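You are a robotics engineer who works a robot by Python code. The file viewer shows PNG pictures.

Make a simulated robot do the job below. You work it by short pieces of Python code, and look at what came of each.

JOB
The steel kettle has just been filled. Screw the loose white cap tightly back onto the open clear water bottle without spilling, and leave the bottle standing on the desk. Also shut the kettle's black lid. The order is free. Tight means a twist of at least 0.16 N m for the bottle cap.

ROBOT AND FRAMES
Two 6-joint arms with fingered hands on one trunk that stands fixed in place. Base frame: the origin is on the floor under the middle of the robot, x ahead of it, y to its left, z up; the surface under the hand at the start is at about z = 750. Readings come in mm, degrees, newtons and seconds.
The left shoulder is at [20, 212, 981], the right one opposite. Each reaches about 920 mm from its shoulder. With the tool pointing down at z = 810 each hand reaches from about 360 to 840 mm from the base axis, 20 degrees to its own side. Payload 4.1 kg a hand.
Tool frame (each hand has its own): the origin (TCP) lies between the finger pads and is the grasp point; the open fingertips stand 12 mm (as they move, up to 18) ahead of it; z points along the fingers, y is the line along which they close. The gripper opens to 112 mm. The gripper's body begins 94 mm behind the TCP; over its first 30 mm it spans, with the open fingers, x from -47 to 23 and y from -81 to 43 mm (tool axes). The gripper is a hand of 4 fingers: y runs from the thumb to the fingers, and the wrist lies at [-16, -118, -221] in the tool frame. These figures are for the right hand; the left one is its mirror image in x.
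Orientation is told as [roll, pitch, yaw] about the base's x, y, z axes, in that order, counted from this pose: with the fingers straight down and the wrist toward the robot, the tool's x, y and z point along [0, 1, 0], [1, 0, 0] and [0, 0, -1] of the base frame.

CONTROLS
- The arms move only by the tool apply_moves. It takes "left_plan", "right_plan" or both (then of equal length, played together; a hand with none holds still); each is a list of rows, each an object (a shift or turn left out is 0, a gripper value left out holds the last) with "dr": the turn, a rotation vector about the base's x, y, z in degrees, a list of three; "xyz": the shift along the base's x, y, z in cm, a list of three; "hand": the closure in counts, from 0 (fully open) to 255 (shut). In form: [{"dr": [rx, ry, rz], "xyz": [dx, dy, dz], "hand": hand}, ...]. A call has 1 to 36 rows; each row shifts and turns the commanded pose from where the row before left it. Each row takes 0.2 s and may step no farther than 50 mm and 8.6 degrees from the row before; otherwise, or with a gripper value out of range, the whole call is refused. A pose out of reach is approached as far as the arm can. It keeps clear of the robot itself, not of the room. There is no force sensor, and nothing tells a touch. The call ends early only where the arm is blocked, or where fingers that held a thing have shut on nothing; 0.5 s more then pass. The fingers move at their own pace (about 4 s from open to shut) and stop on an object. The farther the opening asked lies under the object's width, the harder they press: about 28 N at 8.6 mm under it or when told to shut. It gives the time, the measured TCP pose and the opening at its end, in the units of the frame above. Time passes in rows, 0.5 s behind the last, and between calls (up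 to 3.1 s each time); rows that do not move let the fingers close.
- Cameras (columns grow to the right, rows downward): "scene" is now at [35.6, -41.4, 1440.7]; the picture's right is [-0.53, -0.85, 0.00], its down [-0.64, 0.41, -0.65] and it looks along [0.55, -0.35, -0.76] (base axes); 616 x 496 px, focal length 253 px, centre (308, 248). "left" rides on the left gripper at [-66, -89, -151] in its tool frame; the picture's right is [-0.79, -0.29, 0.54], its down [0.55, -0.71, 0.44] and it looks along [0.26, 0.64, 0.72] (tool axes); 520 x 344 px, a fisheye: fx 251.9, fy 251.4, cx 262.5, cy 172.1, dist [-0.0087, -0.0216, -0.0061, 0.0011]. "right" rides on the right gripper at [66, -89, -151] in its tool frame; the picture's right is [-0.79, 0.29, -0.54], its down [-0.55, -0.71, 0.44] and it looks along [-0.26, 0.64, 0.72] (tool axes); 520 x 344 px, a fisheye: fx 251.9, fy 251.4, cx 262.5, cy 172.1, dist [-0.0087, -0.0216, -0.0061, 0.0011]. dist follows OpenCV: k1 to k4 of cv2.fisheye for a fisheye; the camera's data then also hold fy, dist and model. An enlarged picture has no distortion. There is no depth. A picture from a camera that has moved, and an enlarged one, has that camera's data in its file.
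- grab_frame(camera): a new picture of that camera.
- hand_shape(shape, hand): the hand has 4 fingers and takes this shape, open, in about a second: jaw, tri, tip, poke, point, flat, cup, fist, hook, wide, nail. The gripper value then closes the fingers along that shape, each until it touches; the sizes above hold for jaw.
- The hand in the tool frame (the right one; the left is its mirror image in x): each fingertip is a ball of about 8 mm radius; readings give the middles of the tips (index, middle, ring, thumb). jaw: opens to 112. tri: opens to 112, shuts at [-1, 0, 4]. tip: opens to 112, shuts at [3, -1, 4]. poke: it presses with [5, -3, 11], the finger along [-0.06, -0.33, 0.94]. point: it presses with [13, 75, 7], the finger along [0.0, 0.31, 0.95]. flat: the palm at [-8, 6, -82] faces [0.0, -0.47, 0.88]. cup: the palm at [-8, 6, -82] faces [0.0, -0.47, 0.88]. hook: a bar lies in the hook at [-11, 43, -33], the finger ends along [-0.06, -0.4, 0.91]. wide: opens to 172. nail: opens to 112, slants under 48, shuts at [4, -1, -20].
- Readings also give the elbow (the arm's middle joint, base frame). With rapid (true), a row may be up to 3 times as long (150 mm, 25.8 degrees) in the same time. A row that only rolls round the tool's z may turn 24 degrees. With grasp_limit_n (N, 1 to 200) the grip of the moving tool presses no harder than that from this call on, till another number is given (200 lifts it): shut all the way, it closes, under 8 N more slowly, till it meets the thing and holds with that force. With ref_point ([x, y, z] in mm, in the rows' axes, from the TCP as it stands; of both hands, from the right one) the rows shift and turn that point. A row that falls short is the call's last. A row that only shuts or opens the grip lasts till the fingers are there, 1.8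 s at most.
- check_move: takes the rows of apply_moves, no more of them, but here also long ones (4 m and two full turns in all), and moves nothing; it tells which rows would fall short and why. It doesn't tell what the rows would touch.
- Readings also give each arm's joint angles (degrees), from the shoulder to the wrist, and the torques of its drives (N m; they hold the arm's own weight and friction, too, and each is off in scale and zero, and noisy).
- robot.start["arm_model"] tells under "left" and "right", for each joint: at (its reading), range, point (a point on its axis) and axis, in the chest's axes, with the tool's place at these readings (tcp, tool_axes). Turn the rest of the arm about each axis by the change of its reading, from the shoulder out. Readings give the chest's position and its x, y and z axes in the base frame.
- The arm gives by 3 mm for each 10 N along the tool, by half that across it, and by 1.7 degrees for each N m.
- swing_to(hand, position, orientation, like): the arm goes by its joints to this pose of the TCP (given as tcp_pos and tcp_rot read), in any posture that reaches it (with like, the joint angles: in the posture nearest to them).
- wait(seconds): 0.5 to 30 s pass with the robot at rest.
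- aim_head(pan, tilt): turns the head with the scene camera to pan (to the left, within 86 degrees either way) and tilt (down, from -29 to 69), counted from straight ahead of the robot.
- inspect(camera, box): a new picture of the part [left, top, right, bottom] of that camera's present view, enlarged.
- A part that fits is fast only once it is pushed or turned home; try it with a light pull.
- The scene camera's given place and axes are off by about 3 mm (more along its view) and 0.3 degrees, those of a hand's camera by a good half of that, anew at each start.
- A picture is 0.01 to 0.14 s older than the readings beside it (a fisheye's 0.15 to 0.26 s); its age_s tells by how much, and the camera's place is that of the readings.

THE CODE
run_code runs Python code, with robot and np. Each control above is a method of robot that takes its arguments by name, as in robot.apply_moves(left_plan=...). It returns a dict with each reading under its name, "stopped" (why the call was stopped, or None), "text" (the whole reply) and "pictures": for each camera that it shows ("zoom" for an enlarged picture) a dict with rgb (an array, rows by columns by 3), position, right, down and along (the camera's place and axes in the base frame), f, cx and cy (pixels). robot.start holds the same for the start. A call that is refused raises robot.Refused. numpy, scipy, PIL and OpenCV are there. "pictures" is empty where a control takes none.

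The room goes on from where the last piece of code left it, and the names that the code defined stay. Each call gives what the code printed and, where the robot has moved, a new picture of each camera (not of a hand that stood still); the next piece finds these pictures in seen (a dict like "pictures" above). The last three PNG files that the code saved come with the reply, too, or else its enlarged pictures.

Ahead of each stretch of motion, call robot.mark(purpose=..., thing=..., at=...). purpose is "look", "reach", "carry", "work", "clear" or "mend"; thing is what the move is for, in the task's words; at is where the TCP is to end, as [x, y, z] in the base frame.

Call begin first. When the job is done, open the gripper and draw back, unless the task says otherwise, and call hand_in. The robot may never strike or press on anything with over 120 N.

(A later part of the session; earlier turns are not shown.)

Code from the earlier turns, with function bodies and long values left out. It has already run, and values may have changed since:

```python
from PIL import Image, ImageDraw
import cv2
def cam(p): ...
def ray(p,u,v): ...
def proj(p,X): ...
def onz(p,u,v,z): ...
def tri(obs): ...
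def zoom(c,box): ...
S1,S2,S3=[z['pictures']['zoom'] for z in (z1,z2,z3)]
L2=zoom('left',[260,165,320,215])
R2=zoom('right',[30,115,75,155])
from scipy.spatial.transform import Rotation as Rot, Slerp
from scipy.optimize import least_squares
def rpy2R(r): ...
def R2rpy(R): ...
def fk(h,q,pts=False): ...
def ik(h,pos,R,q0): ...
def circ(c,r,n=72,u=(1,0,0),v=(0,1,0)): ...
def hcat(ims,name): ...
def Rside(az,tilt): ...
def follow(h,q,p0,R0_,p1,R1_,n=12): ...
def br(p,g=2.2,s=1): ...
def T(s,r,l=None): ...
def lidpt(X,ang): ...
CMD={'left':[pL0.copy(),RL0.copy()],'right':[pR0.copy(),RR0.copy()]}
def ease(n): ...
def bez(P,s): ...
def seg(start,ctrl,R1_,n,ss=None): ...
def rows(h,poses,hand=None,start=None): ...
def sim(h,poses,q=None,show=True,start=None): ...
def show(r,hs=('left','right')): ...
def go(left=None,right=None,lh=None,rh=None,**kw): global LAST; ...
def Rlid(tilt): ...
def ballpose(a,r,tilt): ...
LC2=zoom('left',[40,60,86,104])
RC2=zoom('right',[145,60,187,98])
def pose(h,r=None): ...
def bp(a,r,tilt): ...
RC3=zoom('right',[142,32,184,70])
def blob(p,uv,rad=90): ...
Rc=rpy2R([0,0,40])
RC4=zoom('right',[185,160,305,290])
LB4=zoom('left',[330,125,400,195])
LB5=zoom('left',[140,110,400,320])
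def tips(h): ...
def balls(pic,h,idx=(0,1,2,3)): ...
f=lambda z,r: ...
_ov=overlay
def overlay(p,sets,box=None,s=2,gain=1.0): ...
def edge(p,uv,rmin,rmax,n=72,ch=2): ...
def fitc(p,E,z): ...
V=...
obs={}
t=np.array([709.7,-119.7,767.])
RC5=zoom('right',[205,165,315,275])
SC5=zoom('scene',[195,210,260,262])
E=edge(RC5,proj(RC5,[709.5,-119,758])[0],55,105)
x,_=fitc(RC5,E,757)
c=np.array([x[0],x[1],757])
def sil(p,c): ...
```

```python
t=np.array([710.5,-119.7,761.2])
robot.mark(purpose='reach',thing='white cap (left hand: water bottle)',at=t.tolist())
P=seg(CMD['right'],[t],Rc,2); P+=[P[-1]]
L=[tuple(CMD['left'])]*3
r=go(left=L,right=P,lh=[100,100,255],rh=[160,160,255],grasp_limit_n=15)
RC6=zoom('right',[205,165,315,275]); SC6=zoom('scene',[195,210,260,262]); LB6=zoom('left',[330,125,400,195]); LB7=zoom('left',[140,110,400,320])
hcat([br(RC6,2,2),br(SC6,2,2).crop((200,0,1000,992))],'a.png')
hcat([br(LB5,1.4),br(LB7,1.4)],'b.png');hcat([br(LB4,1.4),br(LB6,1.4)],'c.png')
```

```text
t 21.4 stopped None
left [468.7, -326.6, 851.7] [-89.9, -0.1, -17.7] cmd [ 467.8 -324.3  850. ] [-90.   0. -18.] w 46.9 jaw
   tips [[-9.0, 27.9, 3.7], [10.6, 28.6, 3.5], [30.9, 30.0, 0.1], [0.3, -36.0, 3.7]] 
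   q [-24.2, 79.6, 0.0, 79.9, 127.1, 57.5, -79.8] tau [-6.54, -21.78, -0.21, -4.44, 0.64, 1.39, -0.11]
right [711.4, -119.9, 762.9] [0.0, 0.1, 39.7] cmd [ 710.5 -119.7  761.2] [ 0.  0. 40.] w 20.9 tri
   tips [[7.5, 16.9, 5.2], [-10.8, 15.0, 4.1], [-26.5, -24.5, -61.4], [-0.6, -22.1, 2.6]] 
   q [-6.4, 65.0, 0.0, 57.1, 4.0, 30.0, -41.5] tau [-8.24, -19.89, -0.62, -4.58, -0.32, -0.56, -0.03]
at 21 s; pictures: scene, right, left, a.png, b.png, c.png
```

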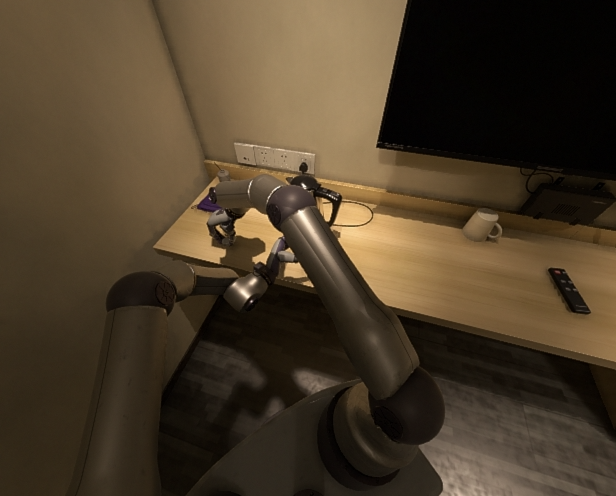

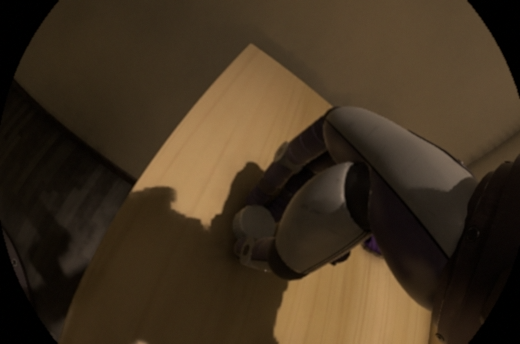

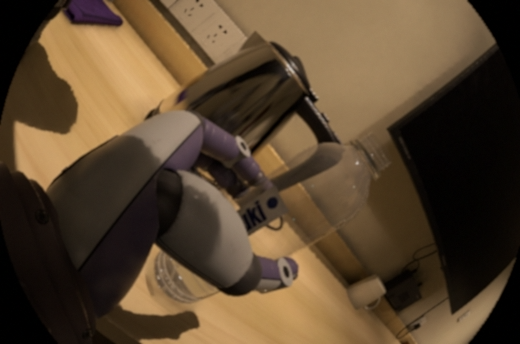

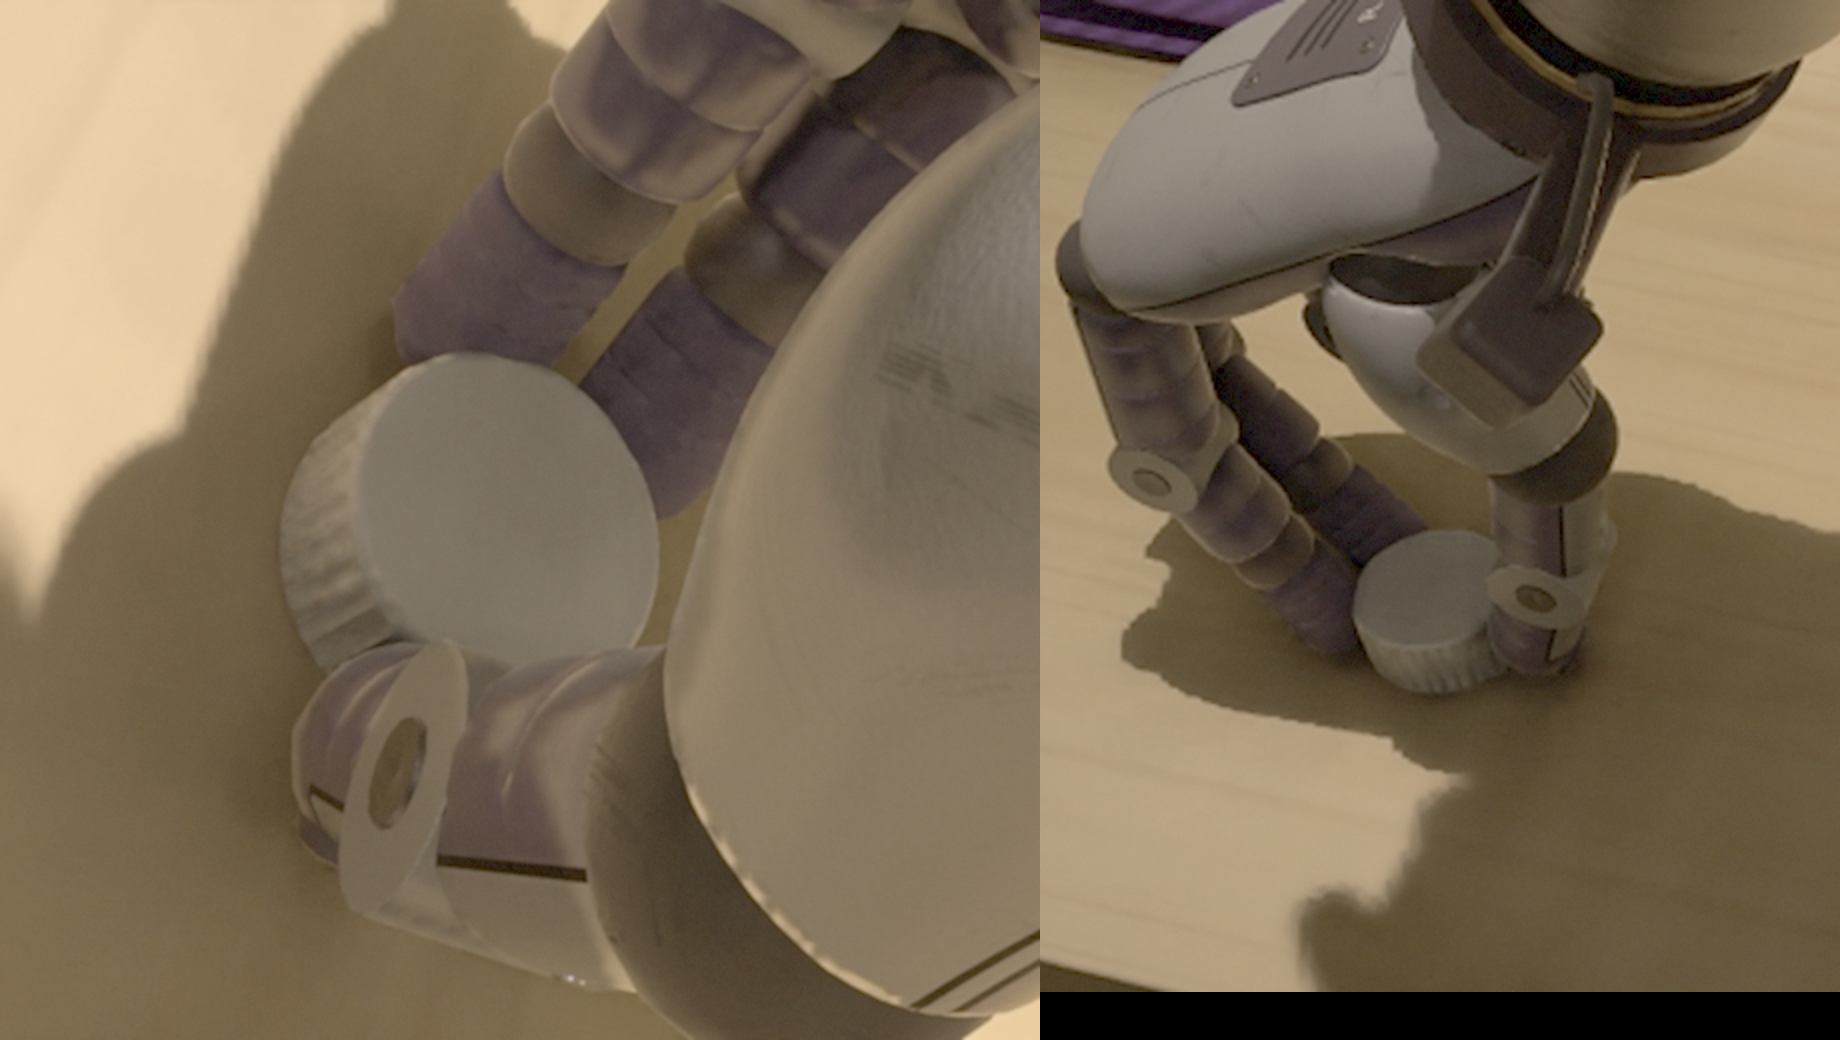

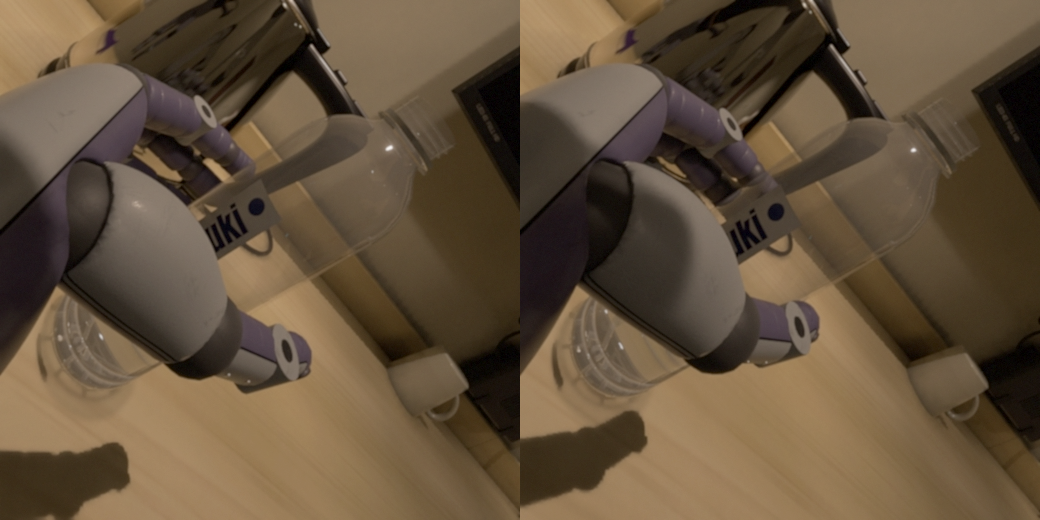

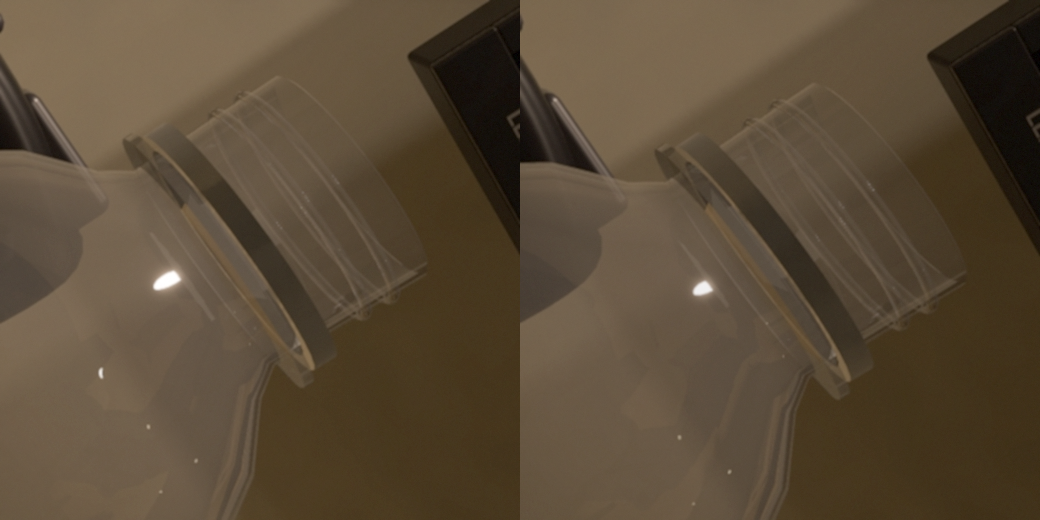

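```python
p0=CMD['right'][0].copy(); hov=np.array([470.,-316.5,980.]); Y0=140
n=24; ss=ease(n)
P=[(p0+[0,0,8],Rc)]
for s in ss:
    pos=bez([p0+[0,0,8],p0+[0,0,170],np.array([590,-219,1020.]),hov+[10,8,40],hov],s)
    P.append((pos,rpy2R([0,0,40+(Y0-40)*s**1.7])))
sim('right',P)
print(robot.check_move(right_plan=rows('right',P))['text'])
```

```text
[ 710. -120.  769.] step 8 0.0 [ -6.  64.  57.   4.  31. -42.] dq 1 e 0.0 el [ 369. -218. 1114.] wr [ 631. -208.  991.]
[ 710. -120.  784.] step 15 0.2 [ -7.  63.  57.   4.  32. -41.] dq 1 e 0.0 el [ 366. -219. 1122.] wr [ 630. -209. 1006.]
[ 709. -121.  801.] step 17 0.5 [ -7.  62.  57.   4.  34. -41.] dq 2 e 0.0 el [ 362. -220. 1132.] wr [ 630. -211. 1023.]
[ 706. -124.  820.] step 19 0.8 [ -8.  60.  57.   4.  36. -41.] dq 2 e 0.0 el [ 357. -222. 1142.] wr [ 628. -214. 1042.]
[ 701. -128.  841.] step 21 1.3 [ -8.  58.  57.   4.  39. -43.] dq 3 e 0.0 el [ 351. -226. 1154.] wr [ 625. -220. 1062.]
[ 694. -133.  862.] step 23 1.7 [ -8.  56.  57.   5.  41. -44.] dq 3 e 0.0 el [ 344. -232. 1166.] wr [ 621. -228. 1083.]
[ 685. -141.  882.] step 24 2.2 [ -8.  53.  57.   7.  45. -47.] dq 3 e 0.0 el [ 336. -238. 1178.] wr [ 616. -238. 1104.]
[ 674. -150.  902.] step 25 2.7 [ -7.  51.  57.   8.  48. -50.] dq 4 e 0.0 el [ 328. -246. 1189.] wr [ 609. -250. 1124.]
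[ 660. -161.  922.] step 26 3.3 [ -7.  48.  57.  10.  52. -54.] dq 4 e 0.0 el [ 319. -255. 1201.] wr [ 602. -265. 1143.]
[ 645. -173.  939.] step 26 3.8 [ -6.  46.  58.  11.  56. -59.] dq 4 e 0.0 el [ 310. -264. 1210.] wr [ 594. -281. 1160.]
[ 629. -187.  955.] step 27 4.3 [ -5.  43.  58.  13.  61. -64.] dq 5 e 0.0 el [ 301. -274. 1219.] wr [ 585. -298. 1176.]
[ 611. -202.  968.] step 27 4.8 [ -4.  42.  57.  14.  66. -69.] dq 5 e 0.0 el [ 293. -283. 1226.] wr [ 577. -316. 1190.]
[ 593. -216.  980.] step 26 5.2 [ -2.  40.  57.  15.  71. -74.] dq 5 e 0.0 el [ 286. -292. 1231.] wr [ 569. -333. 1201.]
[ 574. -231.  989.] step 25 5.6 [ -1.  39.  56.  16.  77. -80.] dq 6 e 0.0 el [ 280. -300. 1234.] wr [ 563. -350. 1210.]
[ 557. -246.  995.] step 24 6.0 [  0.  38.  55.  17.  82. -85.] dq 6 e 0.0 el [ 276. -306. 1235.] wr [ 558. -365. 1217.]
[ 540. -259.  999.] step 22 6.2 [  2.  37.  55.  17.  88. -91.] dq 6 e 0.0 el [ 274. -312. 1236.] wr [ 554. -378. 1221.]
[ 525. -272. 1002.] step 20 6.4 [  2.  37.  54.  17.  93. -97.] dq 6 e 0.0 el [ 273. -316. 1235.] wr [ 552. -388. 1223.]
[ 511. -283. 1002.] step 17 6.5 [   3.   37.   53.   16.   97. -102.] dq 6 e 0.0 el [ 274. -318. 1233.] wr [ 551. -395. 1224.]
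[ 500. -292. 1001.] step 15 6.5 [   4.   38.   53.   15.  101. -108.] dq 6 e 0.0 el [ 275. -320. 1231.] wr [ 552. -400. 1223.]
[ 490. -300.  999.] step 12 6.3 [   4.   38.   52.   13.  105. -114.] dq 6 e 0.0 el [ 278. -320. 1229.] wr [ 554. -401. 1220.]
[ 483. -306.  995.] step 10 6.1 [   4.   39.   52.   12.  108. -119.] dq 5 e 0.0 el [ 280. -319. 1227.] wr [ 557. -400. 1217.]
[ 477. -311.  992.] step 8 5.7 [   3.   39.   53.   10.  110. -124.] dq 5 e 0.0 el [ 283. -317. 1224.] wr [ 560. -396. 1213.]
[ 474. -314.  988.] step 6 5.3 [   3.   40.   53.    8.  111. -129.] dq 5 e 0.0 el [ 286. -314. 1222.] wr [ 564. -391. 1209.]
[ 471. -315.  984.] step 5 4.7 [   3.   40.   53.    6.  112. -133.] dq 4 e 0.0 el [ 289. -312. 1220.] wr [ 568. -386. 1205.]
[ 470. -316.  980.] step 4 3.9 [   2.   41.   54.    5.  113. -136.] dq 3 e 0.0 el [ 291. -309. 1219.] wr [ 571. -380. 1201.]
every row is in reach
right fingertips at the last pose, as now bent (base frame): [[452.0, -312.0, 974.0], [465.0, -298.0, 975.0], [506.0, -312.0, 1040.0], [487.0, -331.0, 976.0]]
at 21 s; pictures: scene
```

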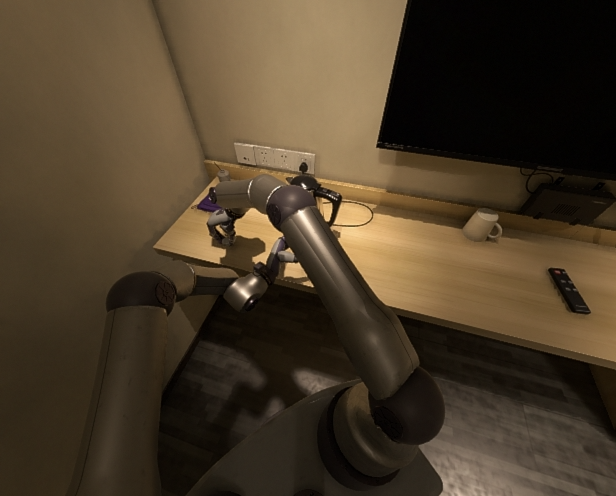

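```python
Y0=136; n=21; ss=ease(n)
P=[(p0+[0,0,8],Rc)]
for s in ss:
    pos=bez([p0+[0,0,8],p0+[0,0,170],np.array([590,-219,1020.]),hov+[10,8,40],hov],s)
    P.append((pos,rpy2R([0,0,40+(Y0-40)*s**1.7])))
robot.mark(purpose='carry',thing='white cap',at=hov.tolist())
r=go(right=P)
RC7=zoom('right',[185,165,315,295]); LB8=zoom('left',[330,95,440,205]); SB8=zoom('scene',[270,185,350,250])
br(RC7,1.6,2).save('a.png');br(LB8,1.6,2).save('b.png');br(SB8,1.4,1).save('c.png')
```

```text
t 26.3 stopped None
right [471.4, -317.1, 979.0] [-0.1, 0.0, 136.0] cmd [ 470.  -316.5  980. ] [  0.   0. 136.] w 20.5 tri
   tips [[7.6, 18.2, 4.6], [-10.8, 15.0, 4.1], [-27.9, -25.1, -62.8], [-0.6, -22.1, 2.6]] 
   q [2.8, 40.4, 0.0, 54.2, 6.1, 111.4, -133.3] tau [-7.43, -18.31, -0.47, -5.14, -0.2, 0.62, 0.14]
at 26 s; pictures: scene, right, a.png, b.png, c.png
```

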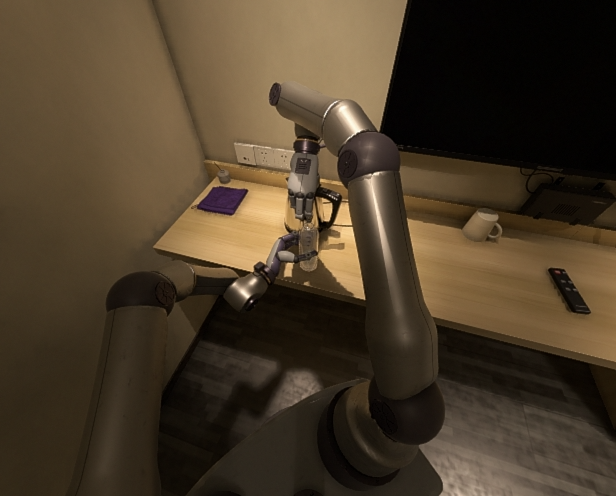

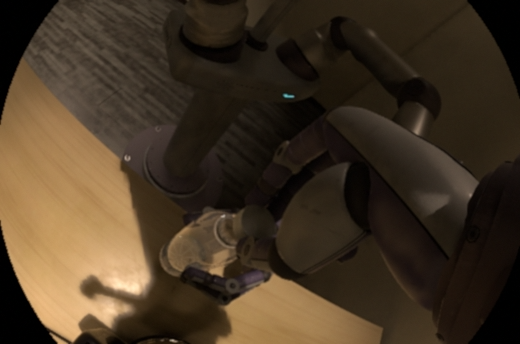

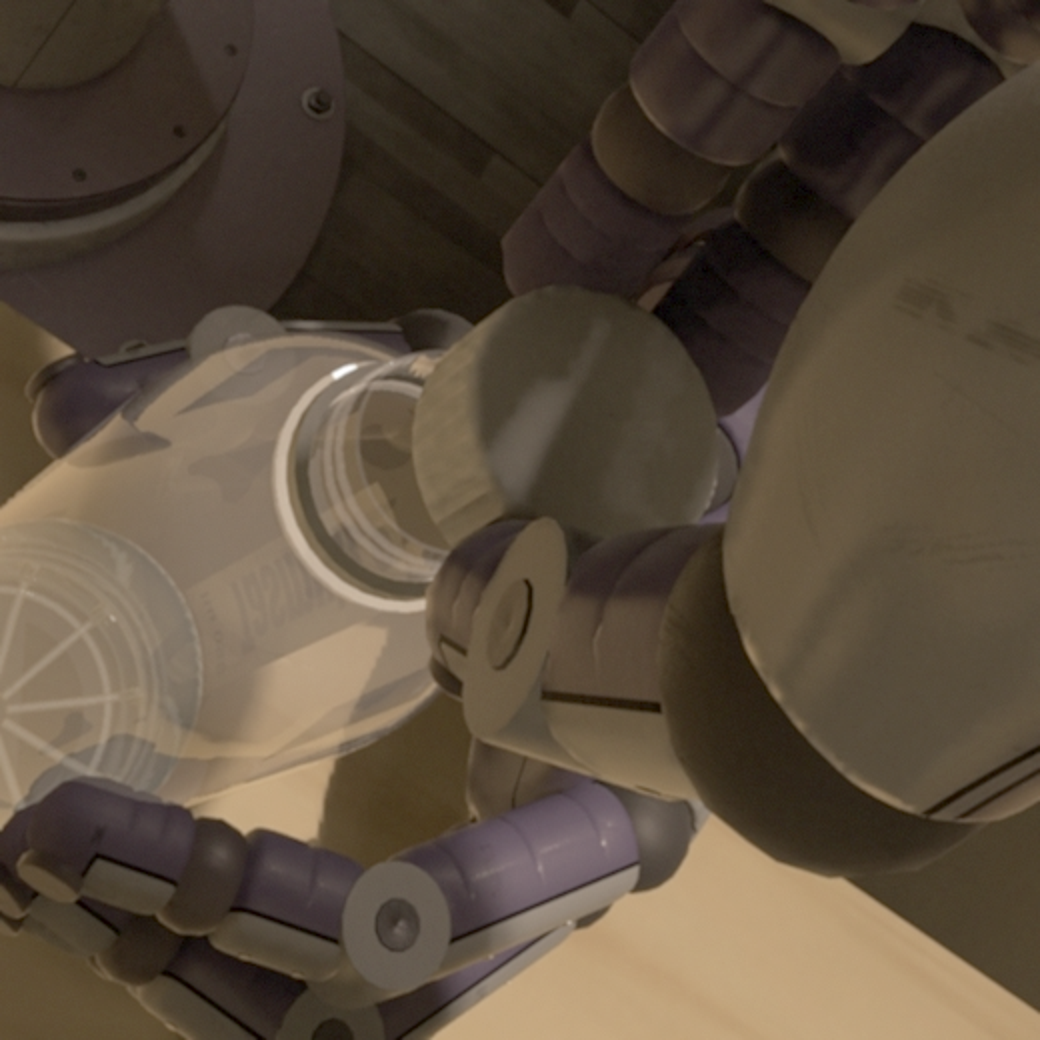

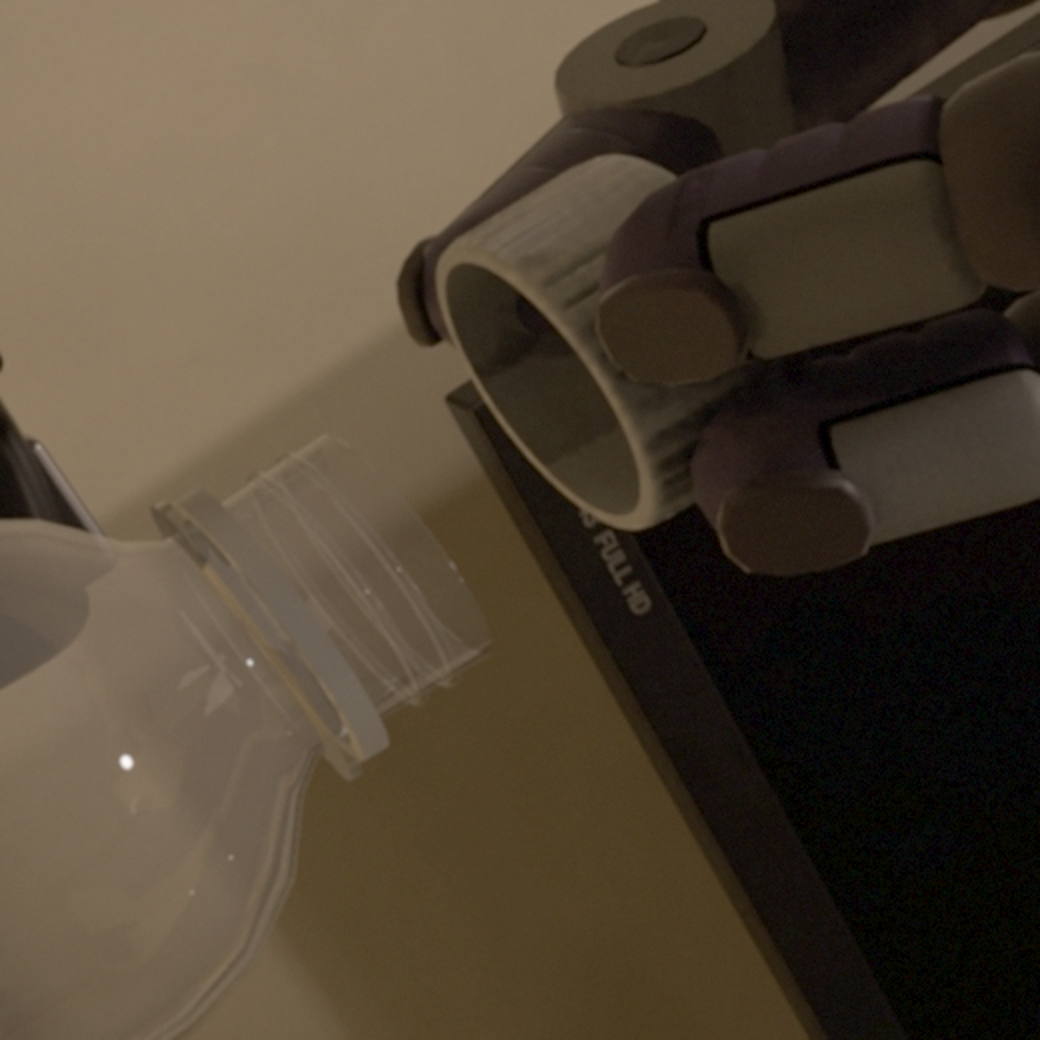

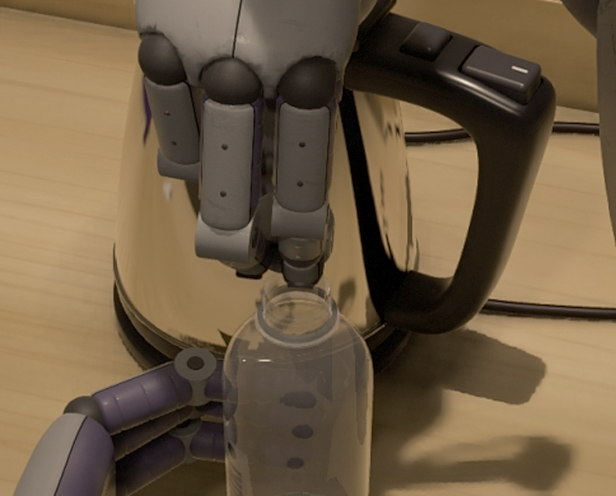

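```python
LC8=zoom('left',[368,100,424,158]); LN8=zoom('left',[345,126,401,184]); RC8=zoom('right',[212,190,286,258])
def st(p,s=2,lo=1,hi=99.5):
    a=p['rgb'].astype(float); l,h=np.percentile(a,[lo,hi]); a=(np.clip((a-l)/(h-l),0,1)**.7*255).astype(np.uint8)
    im=Image.fromarray(a); return im.resize((im.size[0]*s,im.size[1]*s),Image.BICUBIC)
st(LC8).save('a.png');st(LN8).save('b.png');st(RC8).save('c.png')
```

```text
at 26 s; pictures: a.png, b.png, c.png
```

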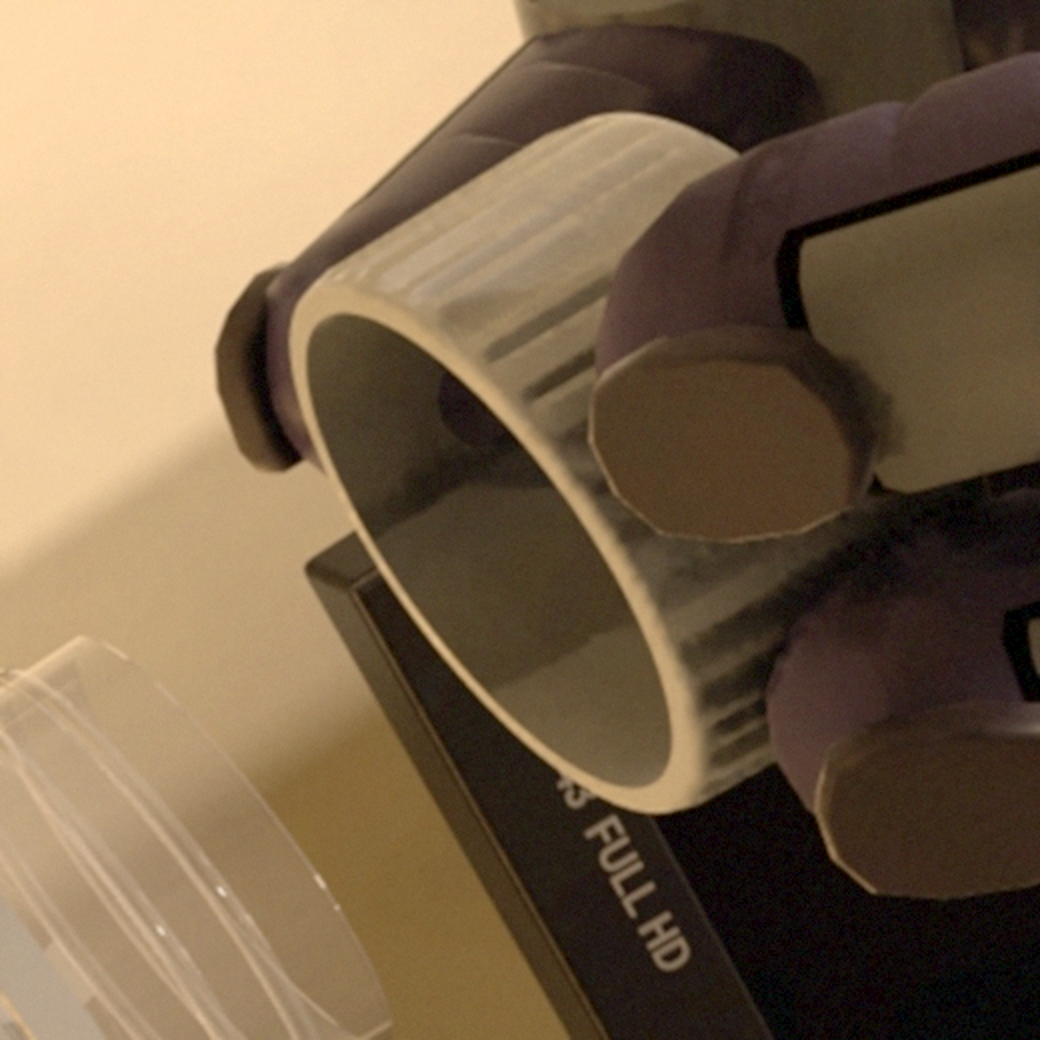

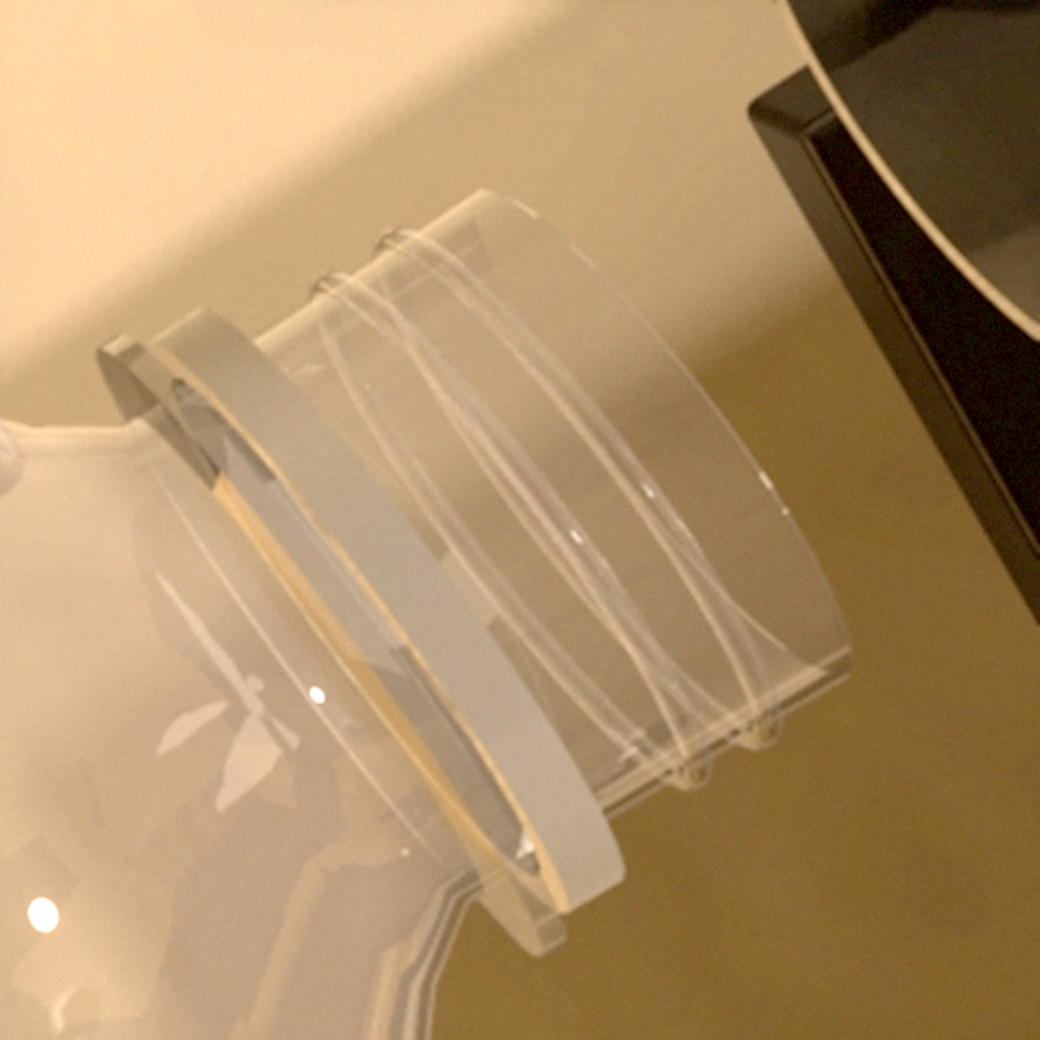

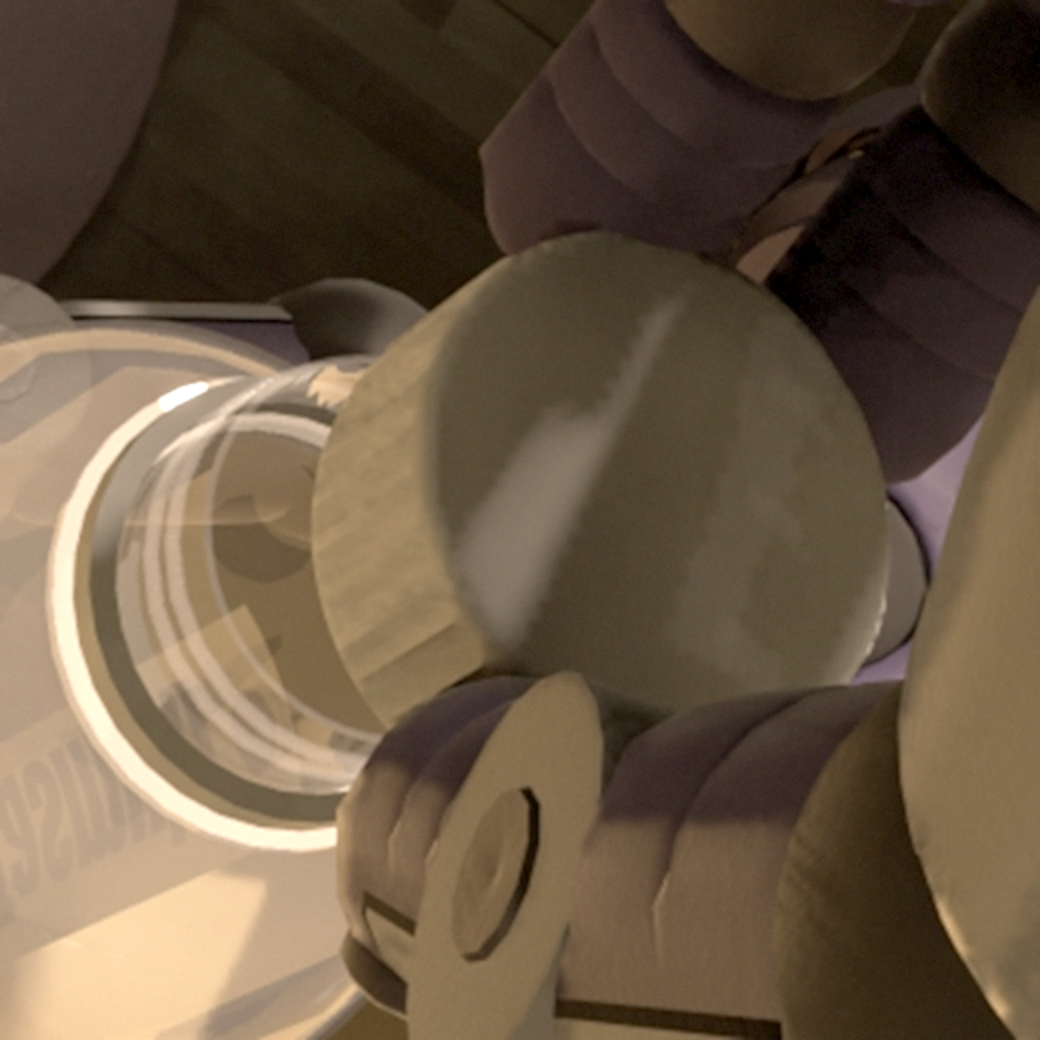

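```python
def basis(a,b):
    R=Rot.from_rotvec([a,b,0],degrees=True).as_matrix(); return R[:,0],R[:,1],R[:,2]
def cres(p,pts_,c,ab,r,h,off=np.zeros(3)):
    u,v,n=basis(*ab); C=circ(np.array(c)+n*h+off,r,720,u,v); out=[]
    for a,b in pts_:
        o,d=ray(p,a/2-.25,b/2-.25); W=C-o; Pp=W-np.outer(W@d,d); i=np.argmin((Pp**2).sum(1))
        t=Pp[(i+1)%720]-Pp[i-1]; t/=np.linalg.norm(t); out.append(Pp[i]@np.cross(t,d))
    return out
cin=[(308,360),(320,324),(345,314),(380,322),(430,356),(480,403),(530,458),(580,526),(625,600),(655,670),(670,735),(662,772),(635,786),(600,777),(550,745),(500,700),(450,642),(400,572),(355,503),(325,437)]
cout=[(291,335),(305,415),(360,540),(420,622),(480,695),(555,772),(620,806),(660,813),(690,805)]
ctopL=[(610,113),(650,115),(700,130),(735,150)]
ctopR=[(560,236),(600,232),(660,243),(720,263),(770,292),(830,360),(870,440),(888,520),(885,600),(865,660),(437,370),(428,450),(443,540),(478,620)]
cbotR=[(335,420),(318,470),(312,530),(320,590),(345,665),(385,725)]
ntop=[(485,190),(530,210),(600,275),(680,365),(765,478),(820,570),(850,645),(849,672)]
rtop=[(205,308),(250,345),(350,445),(440,562),(560,735),(605,820),(624,870)]
rbot=[(148,345),(200,385),(290,493),(380,605),(460,720),(530,825),(565,905)]
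fbot=[(98,352),(120,410),(485,905),(535,955)]
fR=[(110,437),(65,505),(47,590),(60,675),(110,765),(190,828),(290,852)]
rR=[(100,500),(91,570),(105,660),(155,745),(230,803),(310,822)]
def model(x):
    c,ca,n,na,off=x[:3],x[3:5],x[5:8],x[8:10],x[10:13]; ri,H,rn,rr,rf,h1,h2,h3=x[13:]
    Z=np.zeros(3)
    return [(LC8,cin,c,ca,ri,0,Z),(LC8,cout,c,ca,15,0.2,Z),(LC8,ctopL,c,ca,14.9,H,Z),(RC8,ctopR,c,ca,14.9,H,off),(RC8,cbotR,c,ca,15,0.2,off),
     (LN8,ntop,n,na,rn,0,Z),(LN8,rtop,n,na,rr,-h1,Z),(LN8,rbot,n,na,rr,-h2,Z),(LN8,fbot,n,na,rf,-h3,Z),(RC8,fR,n,na,rf,-h3,off),(RC8,rR,n,na,rr,-h1,off)]
def F(x): return np.r_[np.concatenate([cres(*m) for m in model(x)])/.12,x[10:13]/2.5]
s=least_squares(F,[471,-318,968,0,0,470,-318,948,0,0,0,0,0,13.4,12.6,12.5,14.7,15.7,11.5,14.5,16.5],loss='soft_l1',diff_step=None,x_scale=1.0)
x=s.x; sd=np.sqrt(np.diag(np.linalg.inv(s.jac.T@s.jac)))
print(x,'\n',sd,np.std(s.fun)); print('cap - neck',x[:3]-x[5:8])
ims=[]
for p in (LC8,LN8,RC8):
    ims.append(overlay(p,[circ(np.array(c)+basis(*ab)[2]*h+off,r,48,*basis(*ab)[:2]) for q,_,c,ab,r,h,off in model(x) if q is p],None,2,2.5))
for i,n_ in zip(ims,'abc'): i.save(n_+'.png')
p,R=pose('right'); print('cap bottom in tool',R.T@(x[:3]+x[10:13]-p))
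FIT=x.copy()
```

```text
[ 472.25 -315.61  964.97    0.35   -2.21  466.72 -315.32  948.52   -2.33
   -0.13   -1.17    1.95   -0.33   13.24   13.54   12.03   14.6    15.34
   11.16   13.75   15.81] 
 [0.21 0.81 0.24 0.2  0.2  0.21 0.72 0.13 0.53 0.25 0.26 1.02 0.7  0.09
 0.15 0.18 0.17 0.12 0.11 0.11 0.15] 1.0130883013053782
cap - neck [ 5.53 -0.3  16.45]
cap bottom in tool [-2.23  2.62 14.36]
at 26 s; pictures: a.png, b.png, c.png
```

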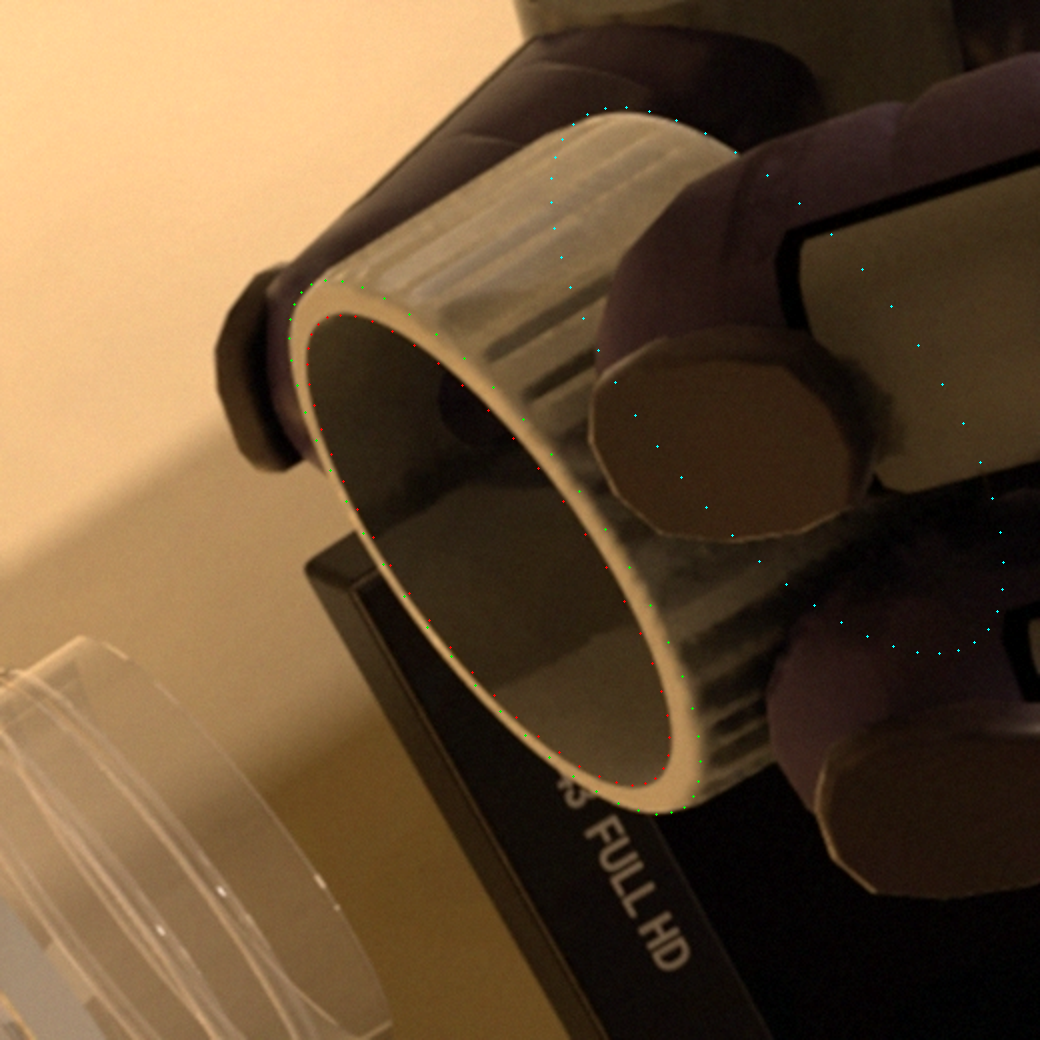

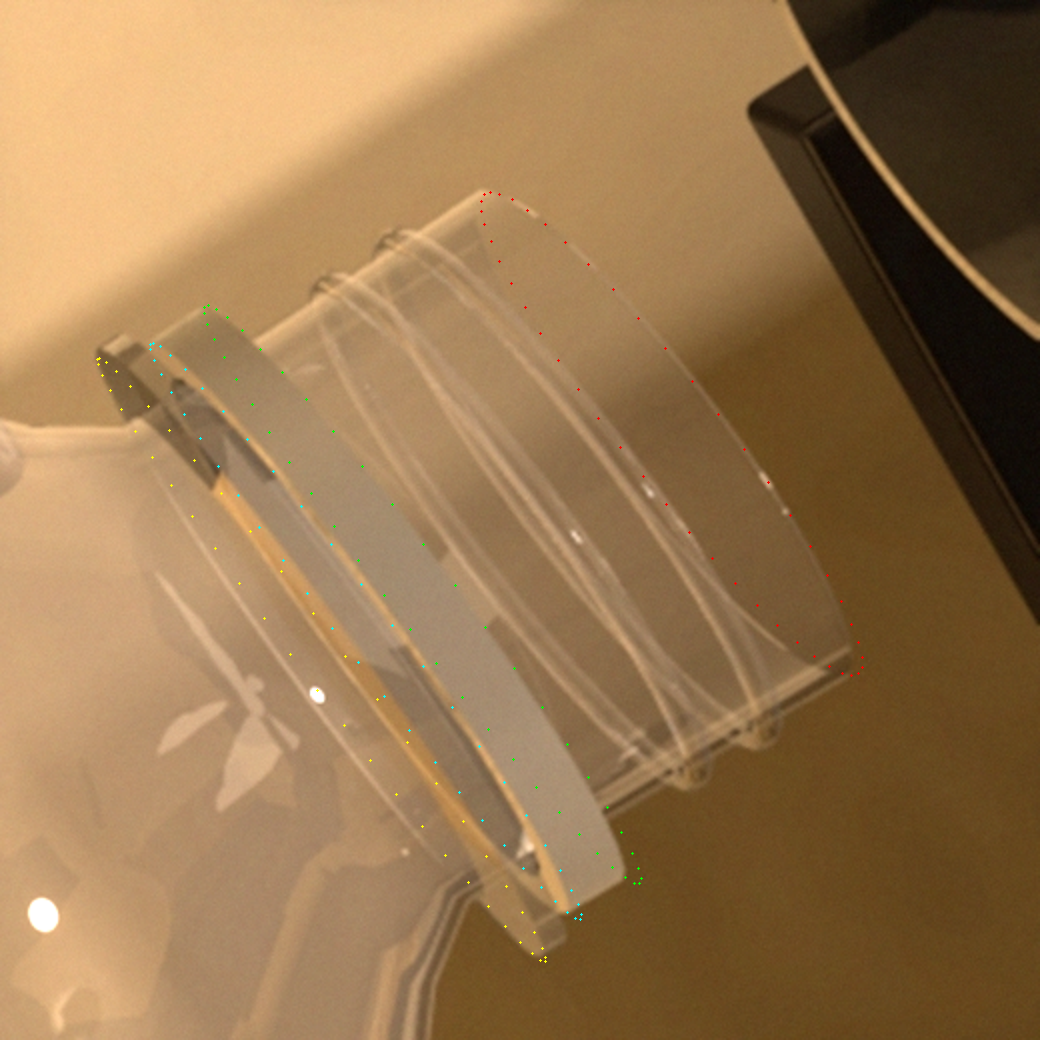

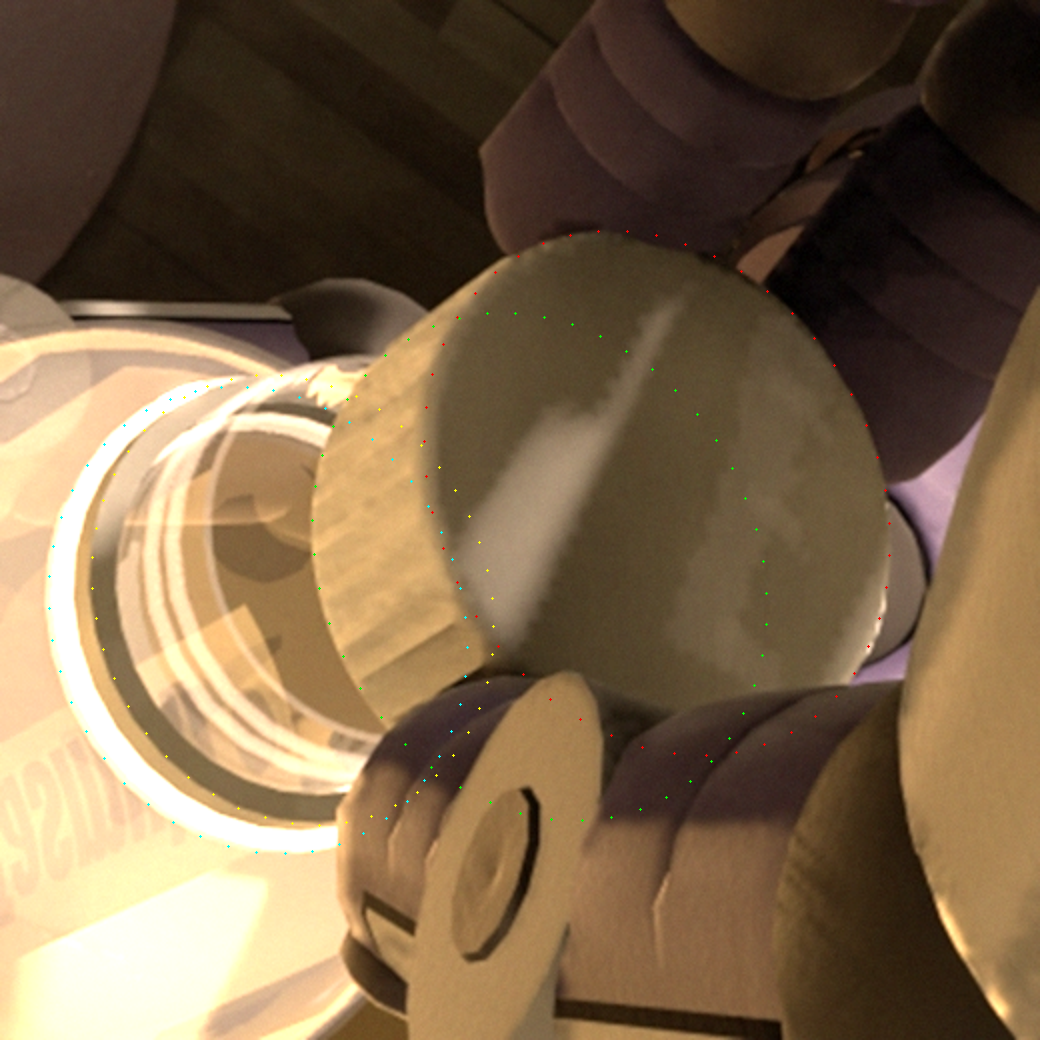

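```python
RB8=zoom('right',[150,195,270,300]); SB9=zoom('scene',[280,210,340,280])
CT=np.array([-1.3,0,14.3])
p,R=CMD['right']; c0=p+R@CT
R1_=Rot.from_rotvec([-1.3,2.0,0],degrees=True).as_matrix()@R
c1=c0+[-5.5,0.3,-14.5]
P=seg(CMD['right'],[c1-R1_@CT+[0,0,6],c1-R1_@CT],R1_,3)
sim('right',P)
robot.mark(purpose='carry',thing='white cap',at=P[-1][0].round(0).tolist())
r=go(right=P)
LN9=zoom('left',[345,112,415,182]); RC9=zoom('right',[212,190,286,258])
st(LN9).save('a.png');st(RC9).save('b.png');hcat([br(RB8,1.3),br(SB9,1.3)],'c.png')
```

```text
[ 467. -316.  975.] step 5 0.7 [   3.   40.   56.    6.  111. -133.] dq 2 e 0.0 el [ 287. -313. 1221.] wr [ 566. -385. 1196.]
[ 465. -316.  969.] step 6 1.0 [   3.   40.   57.    5.  110. -133.] dq 1 e 0.0 el [ 288. -313. 1220.] wr [ 567. -383. 1189.]
[ 465. -316.  966.] step 4 0.7 [   3.   41.   57.    5.  110. -132.] dq 0 e 0.0 el [ 290. -312. 1219.] wr [ 569. -381. 1185.]
t 27.4 stopped None
right [464.7, -315.9, 965.3] [2.2, -0.4, 136.2] cmd [ 465.  -315.9  965.5] [  2.3  -0.5 136. ] w 20.5 tri
   tips [[7.6, 18.2, 4.6], [-10.8, 15.0, 4.1], [-27.9, -25.1, -62.8], [-0.6, -22.1, 2.6]] 
   q [2.8, 40.7, 0.0, 57.4, 4.9, 109.6, -132.7] tau [-6.92, -18.54, -0.72, -5.31, -0.22, 0.76, 0.07]
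at 27 s; pictures: scene, right, a.png, b.png, c.png
```

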